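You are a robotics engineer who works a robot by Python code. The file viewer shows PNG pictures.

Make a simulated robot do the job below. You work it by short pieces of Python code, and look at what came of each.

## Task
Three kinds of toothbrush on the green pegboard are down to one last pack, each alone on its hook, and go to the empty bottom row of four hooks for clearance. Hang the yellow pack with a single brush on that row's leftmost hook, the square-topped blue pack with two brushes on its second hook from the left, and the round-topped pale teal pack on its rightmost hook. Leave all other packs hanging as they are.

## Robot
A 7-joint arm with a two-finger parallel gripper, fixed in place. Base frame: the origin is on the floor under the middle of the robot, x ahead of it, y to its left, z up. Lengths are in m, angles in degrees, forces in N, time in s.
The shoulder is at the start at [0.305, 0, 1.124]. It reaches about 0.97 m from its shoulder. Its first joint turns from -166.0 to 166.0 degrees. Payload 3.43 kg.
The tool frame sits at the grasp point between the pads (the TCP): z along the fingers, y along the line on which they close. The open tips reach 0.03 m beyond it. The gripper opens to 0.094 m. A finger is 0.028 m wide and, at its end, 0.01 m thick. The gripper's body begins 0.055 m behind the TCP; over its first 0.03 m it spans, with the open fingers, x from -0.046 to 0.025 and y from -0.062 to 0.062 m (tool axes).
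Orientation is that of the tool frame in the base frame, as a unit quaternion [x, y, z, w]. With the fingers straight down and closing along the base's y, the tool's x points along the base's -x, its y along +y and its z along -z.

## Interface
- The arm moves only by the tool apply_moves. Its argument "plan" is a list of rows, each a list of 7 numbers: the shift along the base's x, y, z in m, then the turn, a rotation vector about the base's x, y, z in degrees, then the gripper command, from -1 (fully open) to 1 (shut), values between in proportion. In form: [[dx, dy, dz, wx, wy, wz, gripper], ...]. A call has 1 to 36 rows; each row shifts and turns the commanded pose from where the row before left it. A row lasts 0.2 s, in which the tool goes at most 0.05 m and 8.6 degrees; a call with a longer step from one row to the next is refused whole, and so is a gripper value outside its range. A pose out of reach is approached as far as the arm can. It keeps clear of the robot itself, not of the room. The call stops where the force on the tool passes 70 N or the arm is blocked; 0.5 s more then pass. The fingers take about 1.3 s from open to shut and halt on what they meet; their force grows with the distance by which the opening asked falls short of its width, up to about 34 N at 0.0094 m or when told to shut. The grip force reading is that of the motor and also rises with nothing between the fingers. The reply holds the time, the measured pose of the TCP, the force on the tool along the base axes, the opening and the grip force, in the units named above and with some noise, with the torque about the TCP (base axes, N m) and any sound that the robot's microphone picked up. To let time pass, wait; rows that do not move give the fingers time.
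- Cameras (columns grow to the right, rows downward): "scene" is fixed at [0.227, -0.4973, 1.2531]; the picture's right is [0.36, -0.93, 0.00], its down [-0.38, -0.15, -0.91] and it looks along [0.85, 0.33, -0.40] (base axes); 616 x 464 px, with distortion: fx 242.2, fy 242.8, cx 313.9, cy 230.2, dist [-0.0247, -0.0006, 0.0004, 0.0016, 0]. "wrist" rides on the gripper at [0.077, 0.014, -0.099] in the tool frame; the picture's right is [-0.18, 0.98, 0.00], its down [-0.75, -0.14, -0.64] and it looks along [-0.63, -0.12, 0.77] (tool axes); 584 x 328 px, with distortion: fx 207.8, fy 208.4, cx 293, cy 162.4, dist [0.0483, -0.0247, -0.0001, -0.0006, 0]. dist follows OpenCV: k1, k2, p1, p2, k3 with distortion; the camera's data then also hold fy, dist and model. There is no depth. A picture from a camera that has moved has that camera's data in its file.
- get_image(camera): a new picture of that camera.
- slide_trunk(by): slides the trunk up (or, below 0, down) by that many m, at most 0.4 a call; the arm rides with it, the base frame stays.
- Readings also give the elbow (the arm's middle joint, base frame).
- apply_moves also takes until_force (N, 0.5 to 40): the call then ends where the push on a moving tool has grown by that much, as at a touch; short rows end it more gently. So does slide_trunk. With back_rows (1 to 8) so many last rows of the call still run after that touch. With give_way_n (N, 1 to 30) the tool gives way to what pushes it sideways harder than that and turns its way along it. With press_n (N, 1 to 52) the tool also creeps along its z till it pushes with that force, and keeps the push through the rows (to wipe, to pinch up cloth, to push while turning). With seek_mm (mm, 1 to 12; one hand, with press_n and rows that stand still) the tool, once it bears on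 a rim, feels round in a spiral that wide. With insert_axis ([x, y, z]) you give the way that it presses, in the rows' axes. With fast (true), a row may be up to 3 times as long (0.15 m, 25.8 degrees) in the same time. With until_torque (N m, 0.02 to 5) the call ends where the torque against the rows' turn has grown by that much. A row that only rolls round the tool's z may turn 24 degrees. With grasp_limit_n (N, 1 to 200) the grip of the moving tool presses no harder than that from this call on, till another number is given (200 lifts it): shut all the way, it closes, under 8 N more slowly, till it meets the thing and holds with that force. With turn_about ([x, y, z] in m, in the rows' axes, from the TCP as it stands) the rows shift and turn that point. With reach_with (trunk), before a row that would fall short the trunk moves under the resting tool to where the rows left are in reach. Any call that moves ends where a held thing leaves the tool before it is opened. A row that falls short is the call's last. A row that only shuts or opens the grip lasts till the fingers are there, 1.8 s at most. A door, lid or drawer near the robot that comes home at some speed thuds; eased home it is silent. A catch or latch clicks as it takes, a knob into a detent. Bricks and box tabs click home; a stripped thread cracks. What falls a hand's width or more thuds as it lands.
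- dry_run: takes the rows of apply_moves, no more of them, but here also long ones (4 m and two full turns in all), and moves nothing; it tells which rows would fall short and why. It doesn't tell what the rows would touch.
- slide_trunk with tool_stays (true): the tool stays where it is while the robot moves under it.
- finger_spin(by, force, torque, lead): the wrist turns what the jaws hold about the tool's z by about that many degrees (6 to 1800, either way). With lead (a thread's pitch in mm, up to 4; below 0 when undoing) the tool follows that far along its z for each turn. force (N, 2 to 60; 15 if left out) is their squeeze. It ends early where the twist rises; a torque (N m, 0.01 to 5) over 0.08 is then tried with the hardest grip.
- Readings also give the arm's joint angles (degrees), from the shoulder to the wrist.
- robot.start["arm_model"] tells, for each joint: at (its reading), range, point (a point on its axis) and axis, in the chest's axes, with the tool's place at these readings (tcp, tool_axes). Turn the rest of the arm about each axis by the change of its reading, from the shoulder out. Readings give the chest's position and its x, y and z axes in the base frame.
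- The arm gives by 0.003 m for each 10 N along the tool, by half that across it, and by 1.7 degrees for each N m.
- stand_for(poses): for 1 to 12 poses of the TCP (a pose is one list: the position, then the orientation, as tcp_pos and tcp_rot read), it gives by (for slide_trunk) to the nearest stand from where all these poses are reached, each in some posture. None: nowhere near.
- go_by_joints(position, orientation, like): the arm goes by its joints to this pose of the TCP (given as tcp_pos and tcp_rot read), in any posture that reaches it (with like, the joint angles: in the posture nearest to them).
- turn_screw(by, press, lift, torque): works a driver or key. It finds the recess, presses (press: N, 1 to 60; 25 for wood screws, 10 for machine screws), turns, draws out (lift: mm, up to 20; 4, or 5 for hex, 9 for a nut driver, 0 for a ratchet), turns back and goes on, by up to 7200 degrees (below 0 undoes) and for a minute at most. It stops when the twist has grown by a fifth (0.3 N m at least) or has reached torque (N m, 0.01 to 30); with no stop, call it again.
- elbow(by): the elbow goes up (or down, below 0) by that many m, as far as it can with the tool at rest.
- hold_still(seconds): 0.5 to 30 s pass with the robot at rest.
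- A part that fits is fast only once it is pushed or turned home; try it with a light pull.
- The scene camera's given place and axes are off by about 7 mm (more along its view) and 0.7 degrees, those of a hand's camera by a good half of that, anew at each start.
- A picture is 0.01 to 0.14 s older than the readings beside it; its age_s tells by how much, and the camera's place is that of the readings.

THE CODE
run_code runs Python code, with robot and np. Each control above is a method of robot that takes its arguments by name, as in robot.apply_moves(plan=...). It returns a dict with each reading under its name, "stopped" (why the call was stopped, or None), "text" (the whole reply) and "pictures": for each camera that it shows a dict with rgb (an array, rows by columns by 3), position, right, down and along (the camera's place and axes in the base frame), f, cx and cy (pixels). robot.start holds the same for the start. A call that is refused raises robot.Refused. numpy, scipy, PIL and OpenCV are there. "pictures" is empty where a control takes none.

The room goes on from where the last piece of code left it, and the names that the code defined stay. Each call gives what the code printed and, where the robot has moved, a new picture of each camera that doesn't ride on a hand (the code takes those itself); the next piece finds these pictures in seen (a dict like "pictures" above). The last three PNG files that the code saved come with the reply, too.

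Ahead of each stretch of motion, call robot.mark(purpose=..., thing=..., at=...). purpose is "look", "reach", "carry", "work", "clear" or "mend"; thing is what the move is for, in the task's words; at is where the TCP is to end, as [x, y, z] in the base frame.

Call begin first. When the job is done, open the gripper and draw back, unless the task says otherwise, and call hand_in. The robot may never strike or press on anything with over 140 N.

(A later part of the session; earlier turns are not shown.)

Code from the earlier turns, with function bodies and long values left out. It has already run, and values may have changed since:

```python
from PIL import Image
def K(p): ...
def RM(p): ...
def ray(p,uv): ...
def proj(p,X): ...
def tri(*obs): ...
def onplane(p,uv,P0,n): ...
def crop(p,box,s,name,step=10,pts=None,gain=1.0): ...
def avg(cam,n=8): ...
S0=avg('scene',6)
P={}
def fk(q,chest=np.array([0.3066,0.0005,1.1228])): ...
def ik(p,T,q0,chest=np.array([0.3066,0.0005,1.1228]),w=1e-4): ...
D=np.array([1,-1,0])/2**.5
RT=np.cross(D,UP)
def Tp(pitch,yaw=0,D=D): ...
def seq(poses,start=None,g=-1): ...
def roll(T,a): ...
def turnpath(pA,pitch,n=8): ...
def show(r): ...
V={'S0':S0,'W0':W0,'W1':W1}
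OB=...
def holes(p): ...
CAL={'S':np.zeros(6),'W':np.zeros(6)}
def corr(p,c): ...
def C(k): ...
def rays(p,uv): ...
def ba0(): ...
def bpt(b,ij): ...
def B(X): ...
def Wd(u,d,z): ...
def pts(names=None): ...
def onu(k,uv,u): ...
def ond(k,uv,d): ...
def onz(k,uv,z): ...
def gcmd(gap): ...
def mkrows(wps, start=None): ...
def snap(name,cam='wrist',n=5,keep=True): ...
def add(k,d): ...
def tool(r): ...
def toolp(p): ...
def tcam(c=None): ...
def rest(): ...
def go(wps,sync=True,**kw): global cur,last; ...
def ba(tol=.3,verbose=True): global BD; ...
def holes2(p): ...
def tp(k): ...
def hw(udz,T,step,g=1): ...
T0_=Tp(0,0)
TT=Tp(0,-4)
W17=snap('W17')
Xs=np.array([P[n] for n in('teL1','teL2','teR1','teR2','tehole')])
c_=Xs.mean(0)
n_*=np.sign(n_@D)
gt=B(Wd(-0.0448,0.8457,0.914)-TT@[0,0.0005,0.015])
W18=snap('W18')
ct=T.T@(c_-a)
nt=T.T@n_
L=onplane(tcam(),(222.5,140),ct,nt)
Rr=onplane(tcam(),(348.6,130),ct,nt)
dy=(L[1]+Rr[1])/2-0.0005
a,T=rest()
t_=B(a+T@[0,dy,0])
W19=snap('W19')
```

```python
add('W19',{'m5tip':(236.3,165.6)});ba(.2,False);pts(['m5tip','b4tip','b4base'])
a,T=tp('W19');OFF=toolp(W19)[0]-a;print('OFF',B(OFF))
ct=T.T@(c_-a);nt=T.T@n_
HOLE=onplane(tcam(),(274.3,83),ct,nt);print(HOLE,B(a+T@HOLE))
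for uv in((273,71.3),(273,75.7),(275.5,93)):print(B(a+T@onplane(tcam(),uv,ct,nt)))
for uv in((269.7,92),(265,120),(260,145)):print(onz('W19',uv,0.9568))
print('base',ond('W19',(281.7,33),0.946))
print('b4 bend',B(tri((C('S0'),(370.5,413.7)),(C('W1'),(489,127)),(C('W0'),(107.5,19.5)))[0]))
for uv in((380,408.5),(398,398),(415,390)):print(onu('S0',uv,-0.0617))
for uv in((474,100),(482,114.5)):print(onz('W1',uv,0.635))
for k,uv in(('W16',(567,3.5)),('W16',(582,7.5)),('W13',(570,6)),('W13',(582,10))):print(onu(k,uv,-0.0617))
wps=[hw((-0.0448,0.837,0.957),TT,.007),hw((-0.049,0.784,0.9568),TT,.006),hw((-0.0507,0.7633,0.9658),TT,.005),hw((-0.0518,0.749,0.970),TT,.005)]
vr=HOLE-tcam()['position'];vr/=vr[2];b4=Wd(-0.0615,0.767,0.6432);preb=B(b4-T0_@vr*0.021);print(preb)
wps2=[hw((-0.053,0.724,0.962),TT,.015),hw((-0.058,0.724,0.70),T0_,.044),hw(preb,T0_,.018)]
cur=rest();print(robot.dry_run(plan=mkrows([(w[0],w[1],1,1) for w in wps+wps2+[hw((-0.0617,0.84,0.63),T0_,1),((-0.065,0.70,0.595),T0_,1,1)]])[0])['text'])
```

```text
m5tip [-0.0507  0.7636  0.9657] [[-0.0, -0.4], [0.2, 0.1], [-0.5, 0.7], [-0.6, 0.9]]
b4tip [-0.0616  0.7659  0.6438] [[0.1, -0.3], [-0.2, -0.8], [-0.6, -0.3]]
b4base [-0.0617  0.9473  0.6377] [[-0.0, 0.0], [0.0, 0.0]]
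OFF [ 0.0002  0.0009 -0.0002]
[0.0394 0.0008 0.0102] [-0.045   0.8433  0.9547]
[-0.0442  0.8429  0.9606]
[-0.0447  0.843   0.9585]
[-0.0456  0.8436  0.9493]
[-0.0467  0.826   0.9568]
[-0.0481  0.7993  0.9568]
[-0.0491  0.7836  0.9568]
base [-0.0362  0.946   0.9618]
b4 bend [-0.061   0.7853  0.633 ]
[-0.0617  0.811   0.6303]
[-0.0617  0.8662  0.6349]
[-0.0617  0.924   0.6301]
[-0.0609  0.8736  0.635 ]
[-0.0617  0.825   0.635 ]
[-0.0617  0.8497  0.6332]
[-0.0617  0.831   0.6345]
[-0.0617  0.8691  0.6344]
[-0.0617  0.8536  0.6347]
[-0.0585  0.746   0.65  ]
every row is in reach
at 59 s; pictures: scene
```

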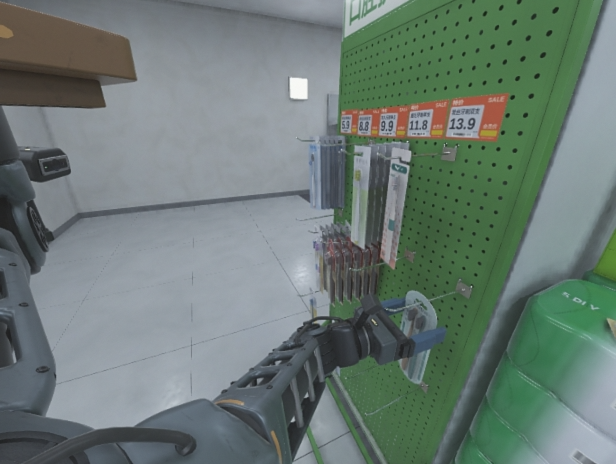

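```python
wps[0]=hw((-0.045,0.837,0.958),TT,.008)
robot.mark(purpose='carry',thing='round-topped pale teal pack',at=Wd(-0.062,0.827,0.592).tolist())
go(wps,until_force=6)
W20=snap('W20',keep=False)
crop(W20,(150,0,450,220),5,'w.png',step=10,pts=proj(corr(W20,CAL['W']),[P['m5tip']]))
```

```text
18 rows; read [-0.0556  0.7395  0.9323] rest [-0.0522  0.7386  0.9309] aim [-0.053   0.7397  0.9304] roterr [-0.1501  0.0793  0.1088] STOPPED None
clock: 63.0
tcp_pos: [0.5622, -0.4836, 0.9323]
tcp_rot: [0.644, -0.292, 0.644, 0.293]
ft_force: [0.1, -0.2, -0.2]
ft_torque: [-0.01, 0.0, 0.0]
finger_gap: 0.0795
finger_force: 10.5
joint angles: [121.3, 93.6, -126.4, 129.3, -37.2, -65.9, -57.0]
elbow: [0.1232, -0.3613, 1.1243]
joints allow a turn about the tool's z of: [0.0, -140.0]
trunk travel left (down, up): [-0.239, 0.251]
chest position: [0.306, -0.0013, 1.1203]
chest axes: [[1.0, 0.0, -0.001], [0.0, 1.0, 0.0007], [0.001, -0.0007, 1.0]]
at 63 s; pictures: scene, w.png
```

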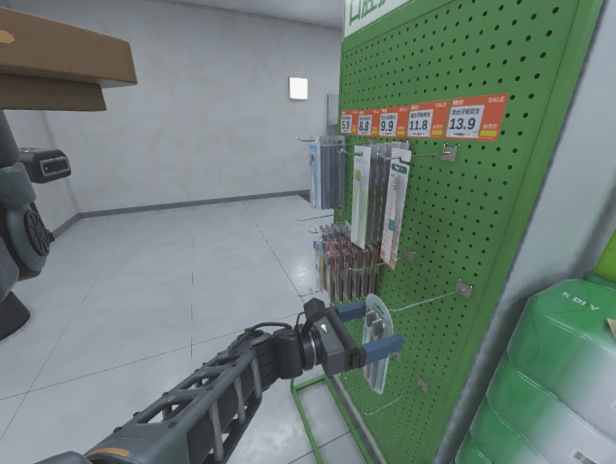

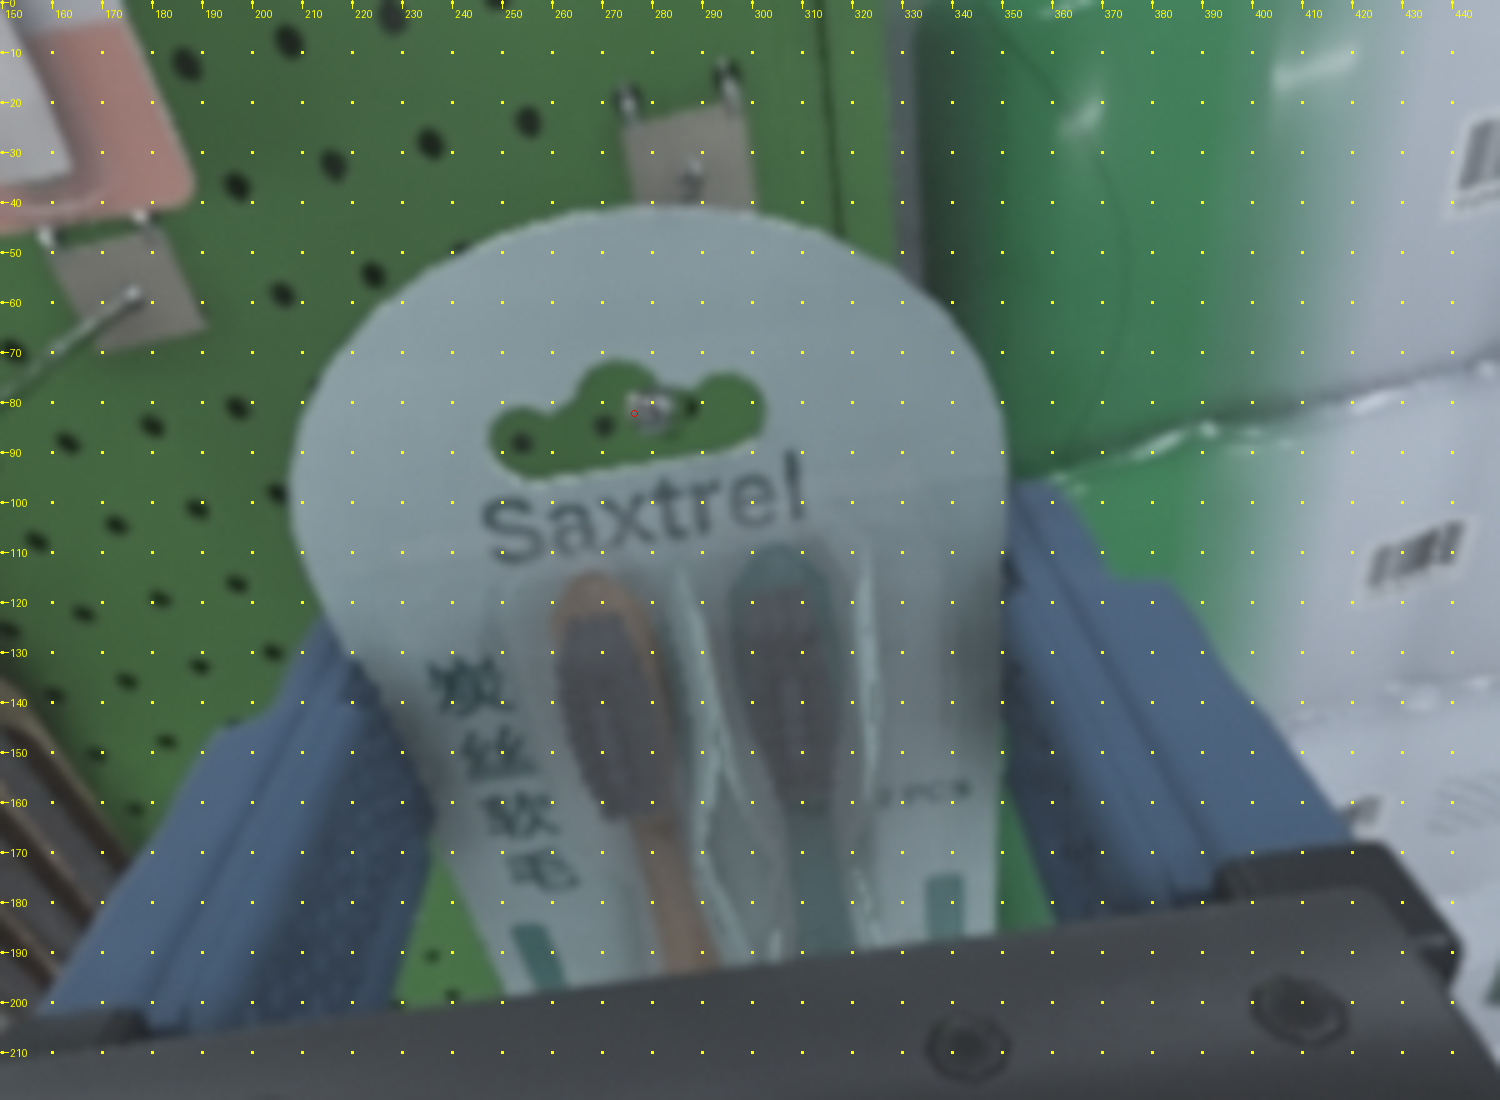

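```python
go(wps2)
W21=snap('W21');S21=snap('S21','scene',keep=False)
crop(W21,(0,0,584,328),3,'w.png',step=20,pts=proj(C('W21'),[b4,P['b3tip']]))
crop(W21,(235,55,315,115),16,'w2.png',step=5,gain=1.3,pts=np.r_[proj(C('W21'),[b4]),proj(tcam(),HOLE)])
crop(S21,(310,360,440,464),8,'s.png',step=10,pts=proj(C('S0'),[b4,toolp(W21)[0]+toolp(W21)[1]@HOLE]))
```

```text
12 rows; read [-0.0628  0.7368  0.6124] rest [-0.0617  0.737   0.6109] aim [-0.059   0.7366  0.6104] roterr [ 0.3158 -0.2855 -0.0972] STOPPED None
clock: 65.8
tcp_pos: [0.5654, -0.4766, 0.6124]
tcp_rot: [0.653, -0.272, 0.654, 0.268]
ft_force: [0.4, 0.8, -0.8]
ft_torque: [0.01, -0.01, 0.02]
finger_gap: 0.0795
finger_force: 10.0
joint angles: [117.0, 57.0, -139.4, 83.6, -76.2, -58.9, -35.5]
elbow: [0.1807, -0.2989, 0.8819]
joints allow a turn about the tool's z of: [0.0, -140.0]
trunk travel left (down, up): [-0.239, 0.251]
chest position: [0.3061, -0.0009, 1.1237]
chest axes: [[1.0, 0.0, -0.001], [0.0, 1.0, 0.0007], [0.001, -0.0007, 1.0]]
at 66 s; pictures: scene, w.png, w2.png, s.png
```

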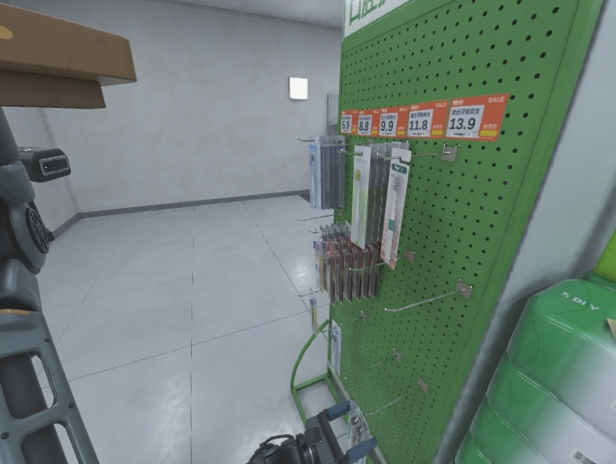

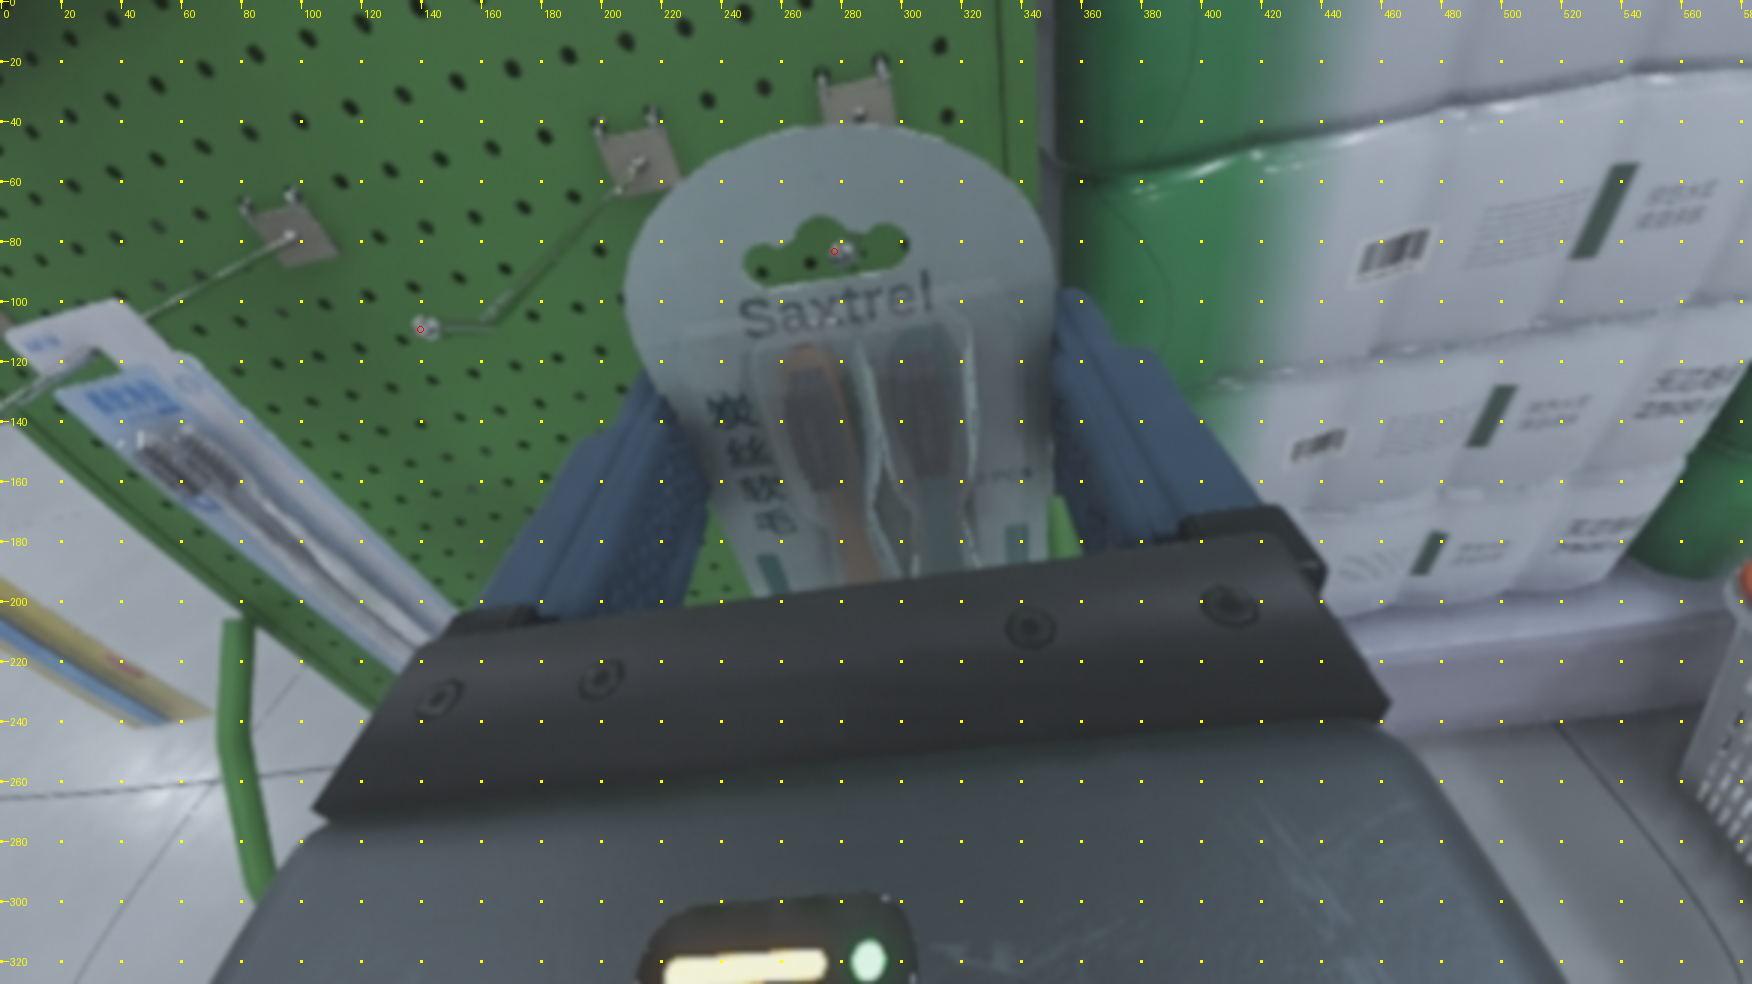

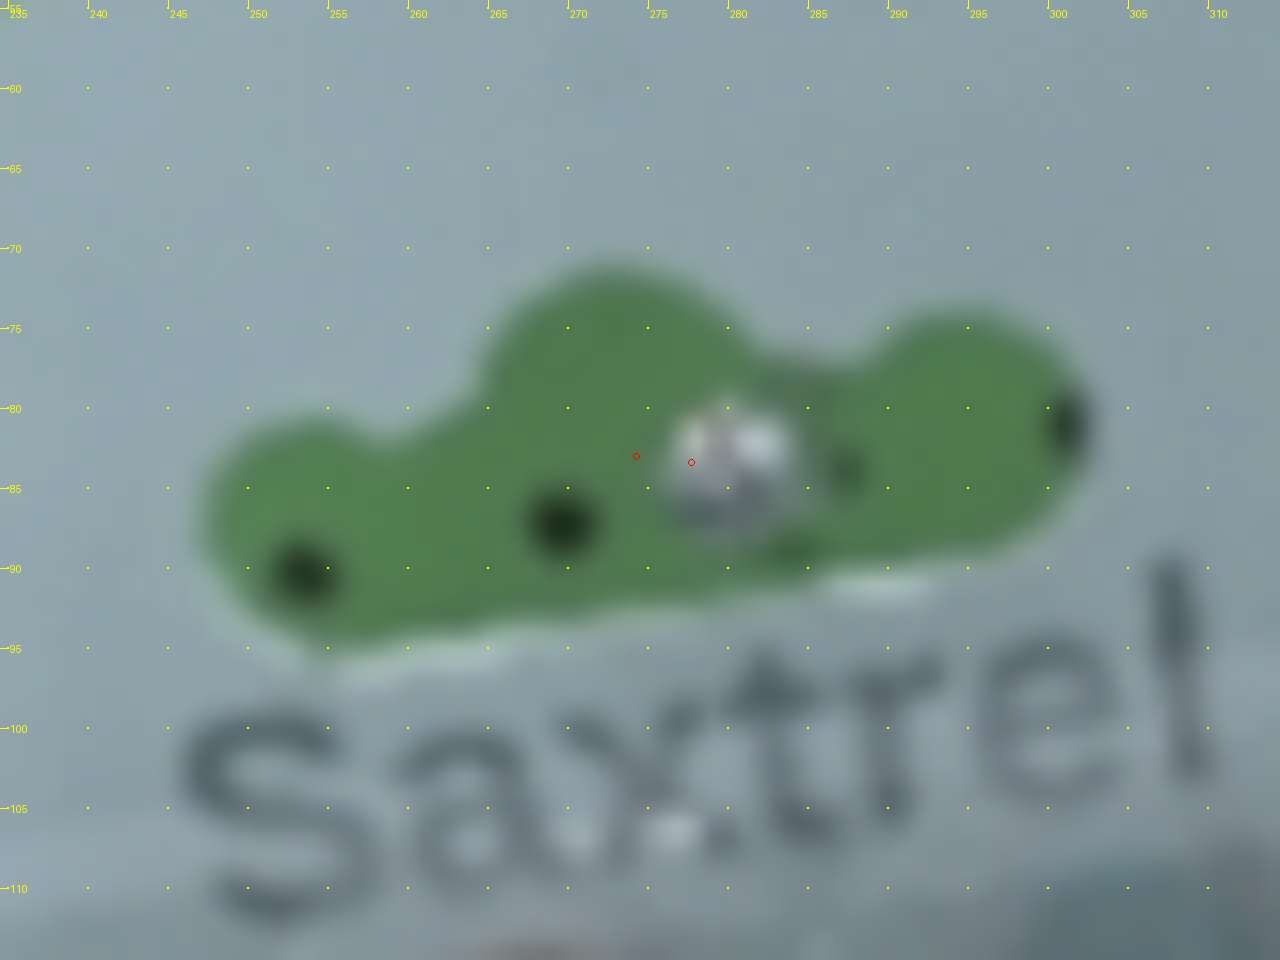

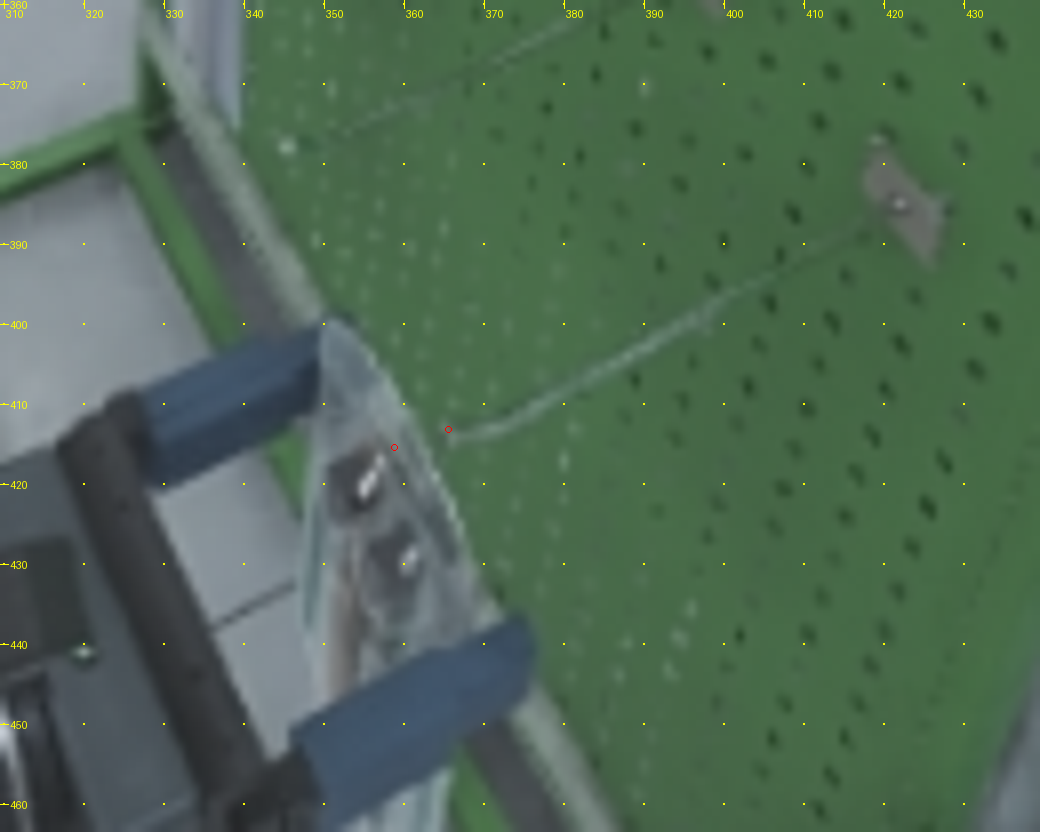

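```python
tip=ond('W21',(280,83.8),0.7665);print(tip,'base',ond('W21',(286.3,39),0.946));OFF=np.zeros(3)
u,d,z=tip;T1=rest()[1]
wps=[hw((u,d-0.004,z+0.0015),T1,.006),hw((u-0.0006,d+0.020,z-0.009),T1,.005),hw((u-0.0016,d+0.064,z-0.0085),T1,.006),hw((u-0.0018,d+0.070,z-0.011),T1,.004)]
go(wps,until_force=5)
W22=snap('W22',keep=False);S22=snap('S22','scene',keep=False)
crop(W22,(150,0,450,220),5,'w.png',step=10)
crop(S22,(310,360,440,464),8,'s.png',step=10)
```

```text
[-0.0601  0.7665  0.6429] base [-0.0606  0.946   0.6365]
19 rows; read [-0.064   0.8258  0.5929] rest [-0.0616  0.8249  0.5928] aim [-0.063   0.8263  0.5924] roterr [0.125  0.1488 0.0198] STOPPED None
clock: 70.2
tcp_pos: [0.6292, -0.5387, 0.5929]
tcp_rot: [0.653, -0.273, 0.653, 0.269]
ft_force: [-0.4, -0.1, -0.1]
ft_torque: [-0.01, -0.01, 0.0]
finger_gap: 0.0795
finger_force: 10.1
joint angles: [106.6, 50.6, -125.3, 65.3, -81.8, -49.7, -28.1]
elbow: [0.2524, -0.2915, 0.8507]
joints allow a turn about the tool's z of: [200.0, -150.0]
trunk travel left (down, up): [-0.239, 0.251]
chest position: [0.3062, -0.001, 1.124]
chest axes: [[1.0, 0.0, -0.0011], [0.0, 1.0, 0.0008], [0.0011, -0.0008, 1.0]]
at 70 s; pictures: scene, w.png, s.png
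```

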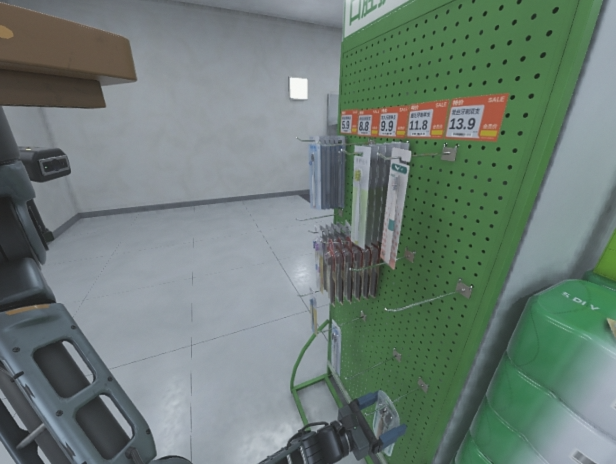

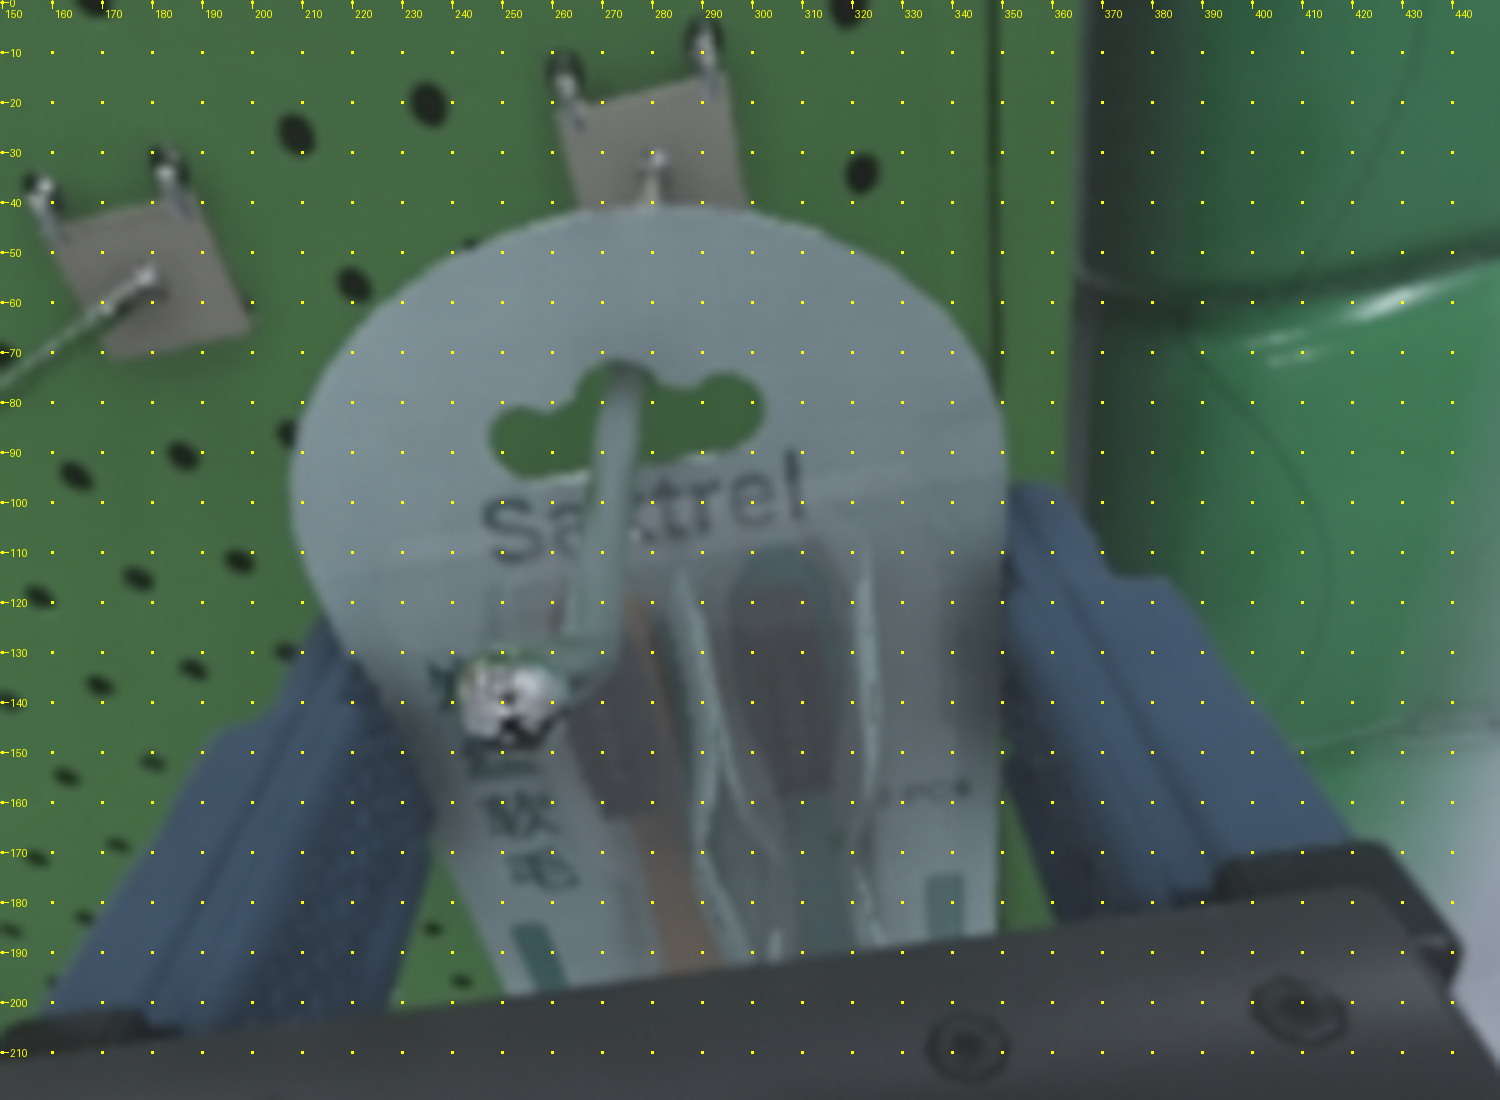

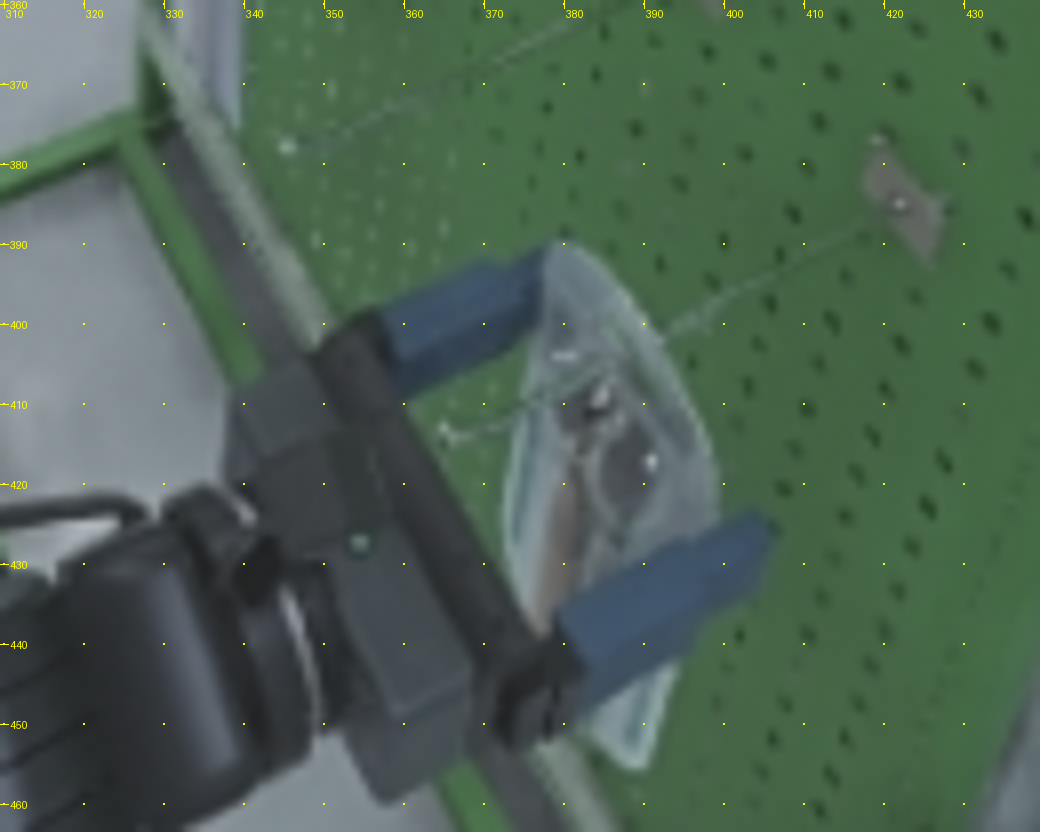

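```python
a,T=rest();ua,da,za=B(a)
wps=[((ua,da,za),T,-1,.02),((ua,da-.03,za),T,-1,.015),((ua,0.765,za),T,-1,.031),((ua-.005,0.69,za+.015),T,-1,.03)]
cur=rest();dr_=robot.dry_run(plan=mkrows(wps)[0]);print(dr_['text'])
if 'every row' not in dr_['text']: wps[-1]=((ua-.003,0.705,za+.01),T,-1,.03)
robot.mark(purpose='clear',thing='round-topped pale teal pack',at=Wd(*wps[-1][0]).tolist())
go(wps)
W23=snap('W23',keep=False);S23=snap('S23','scene',keep=False)
crop(W23,(0,0,584,328),3,'w.png',step=100)
Image.fromarray(np.hstack([S0['rgb'][110:464,280:490],S23['rgb'][110:464,280:490]])).resize((1680,1416),Image.BICUBIC).save('s.png')
```

```text
every row is in reach
7 rows; read [-0.0699  0.6949  0.6085] rest [-0.0672  0.6937  0.6059] aim [-0.0666  0.69    0.6078] roterr [-0.0695  0.0531 -0.0083] STOPPED None
clock: 73.8
tcp_pos: [0.5408, -0.442, 0.6085]
tcp_rot: [0.654, -0.272, 0.653, 0.268]
ft_force: [-0.1, -0.2, 0.3]
ft_torque: [0.03, -0.03, -0.03]
finger_gap: 0.0939
finger_force: 0.1
joint angles: [148.7, 38.3, -130.5, 88.6, -108.7, -31.2, -35.3]
elbow: [0.123, -0.1439, 0.7916]
joints allow a turn about the tool's z of: [20.0, -160.0]
trunk travel left (down, up): [-0.239, 0.251]
chest position: [0.306, -0.0006, 1.1236]
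chest axes: [[1.0, 0.0, -0.001], [0.0, 1.0, 0.0004], [0.001, -0.0004, 1.0]]
at 74 s; pictures: scene, w.png, s.png
```

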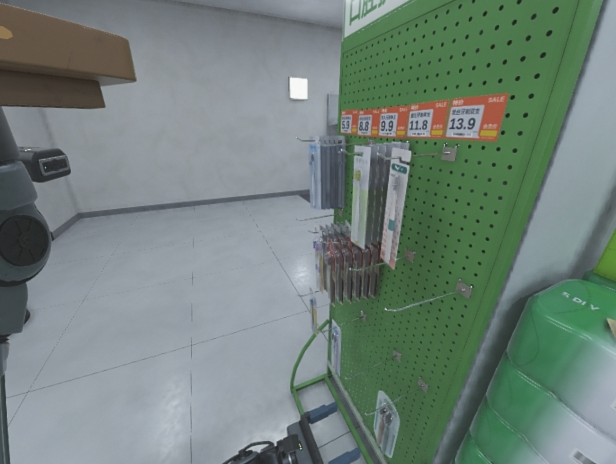

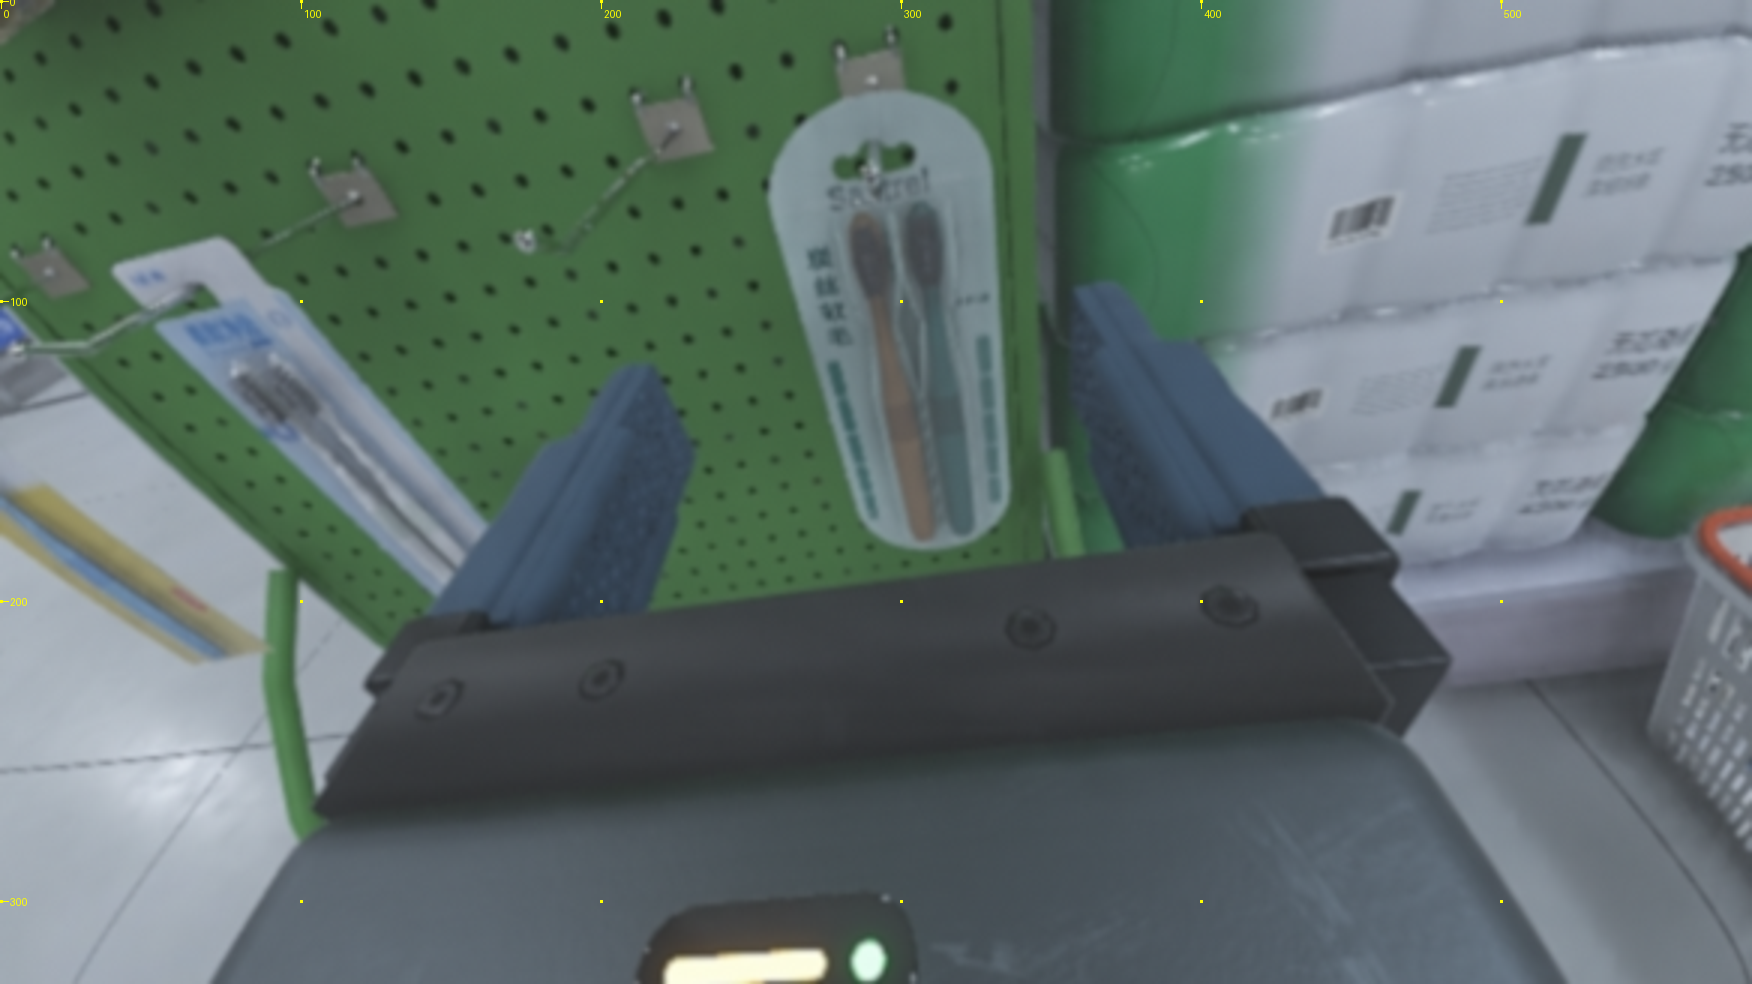

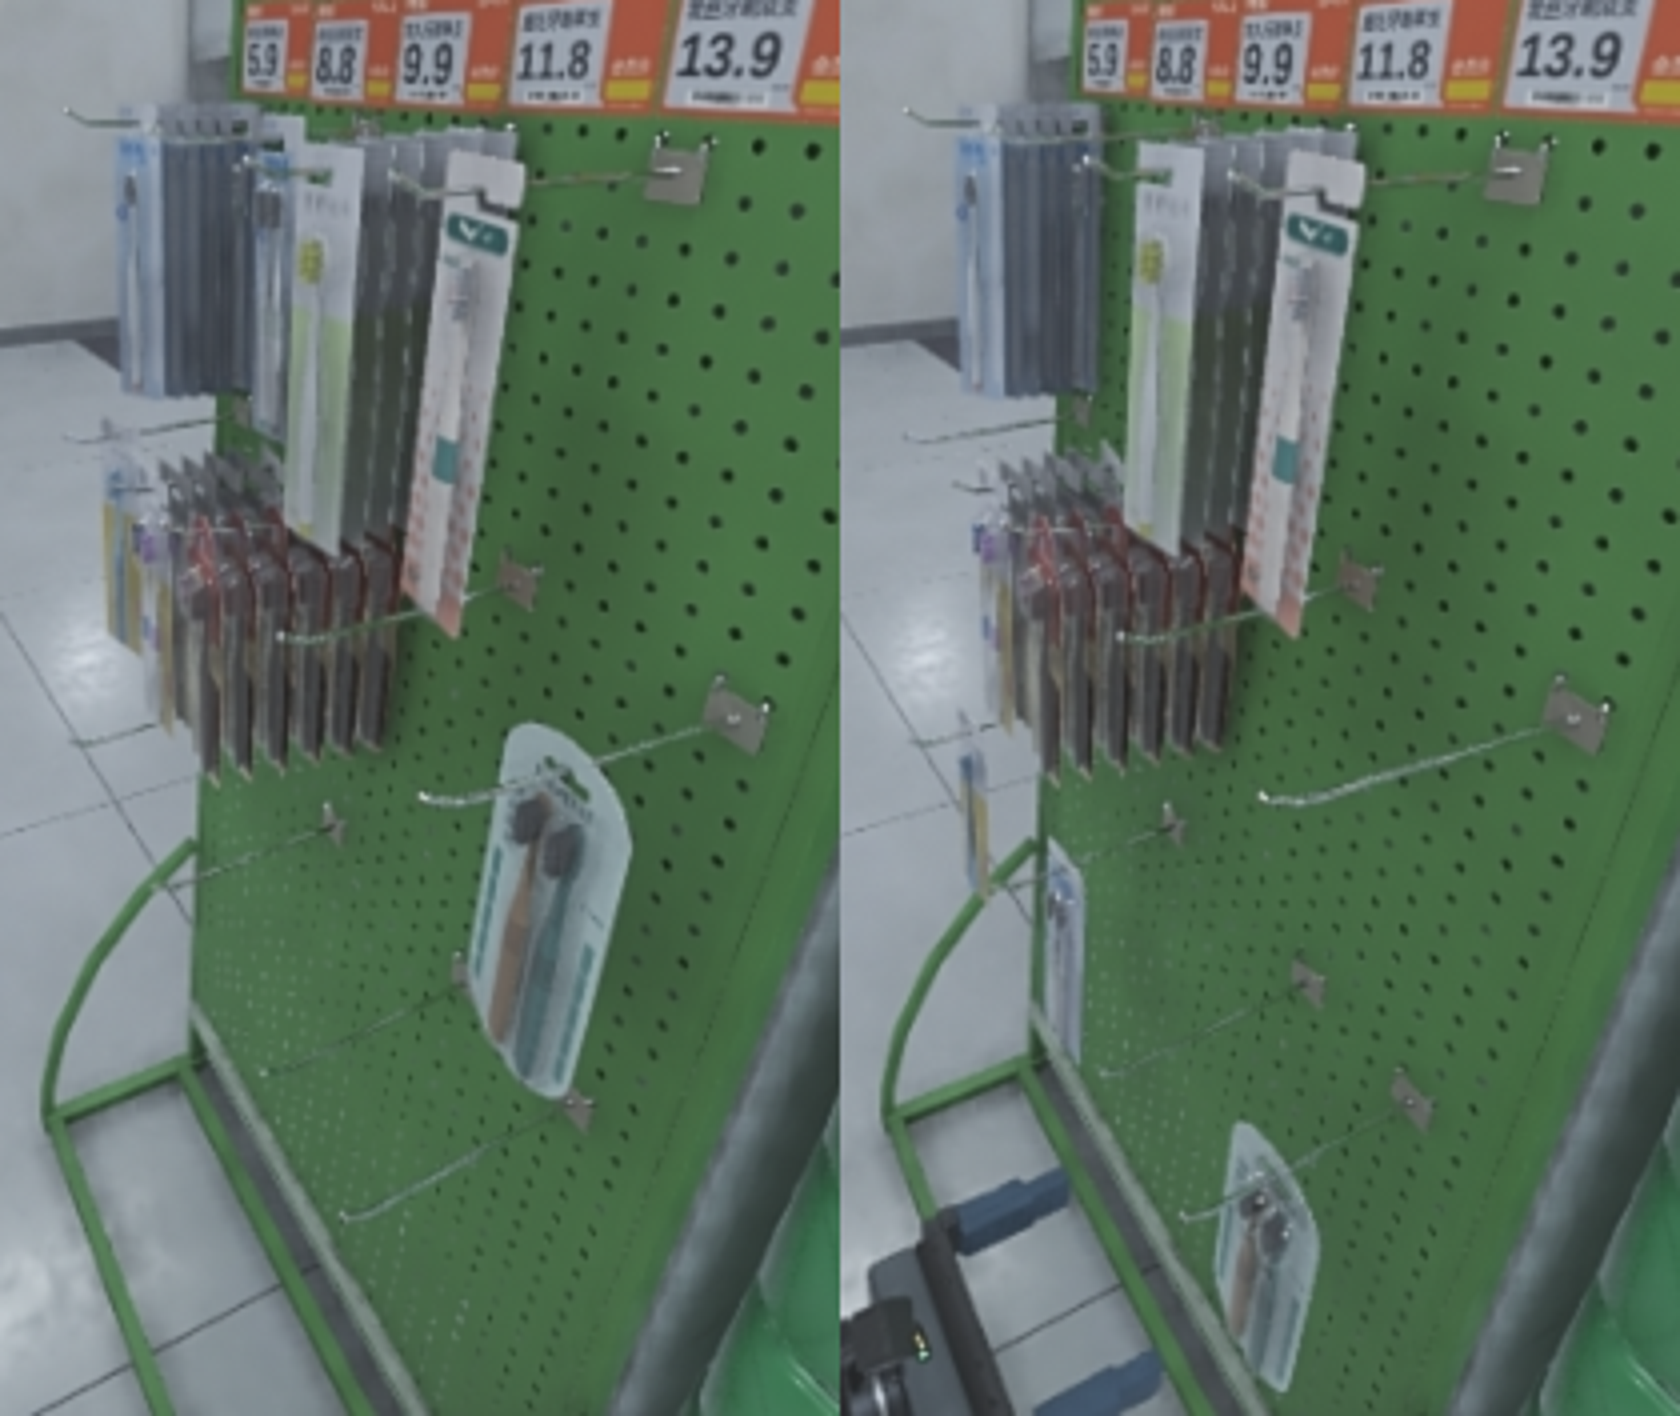

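Request:
hand_in()

```text
Handed in.
```

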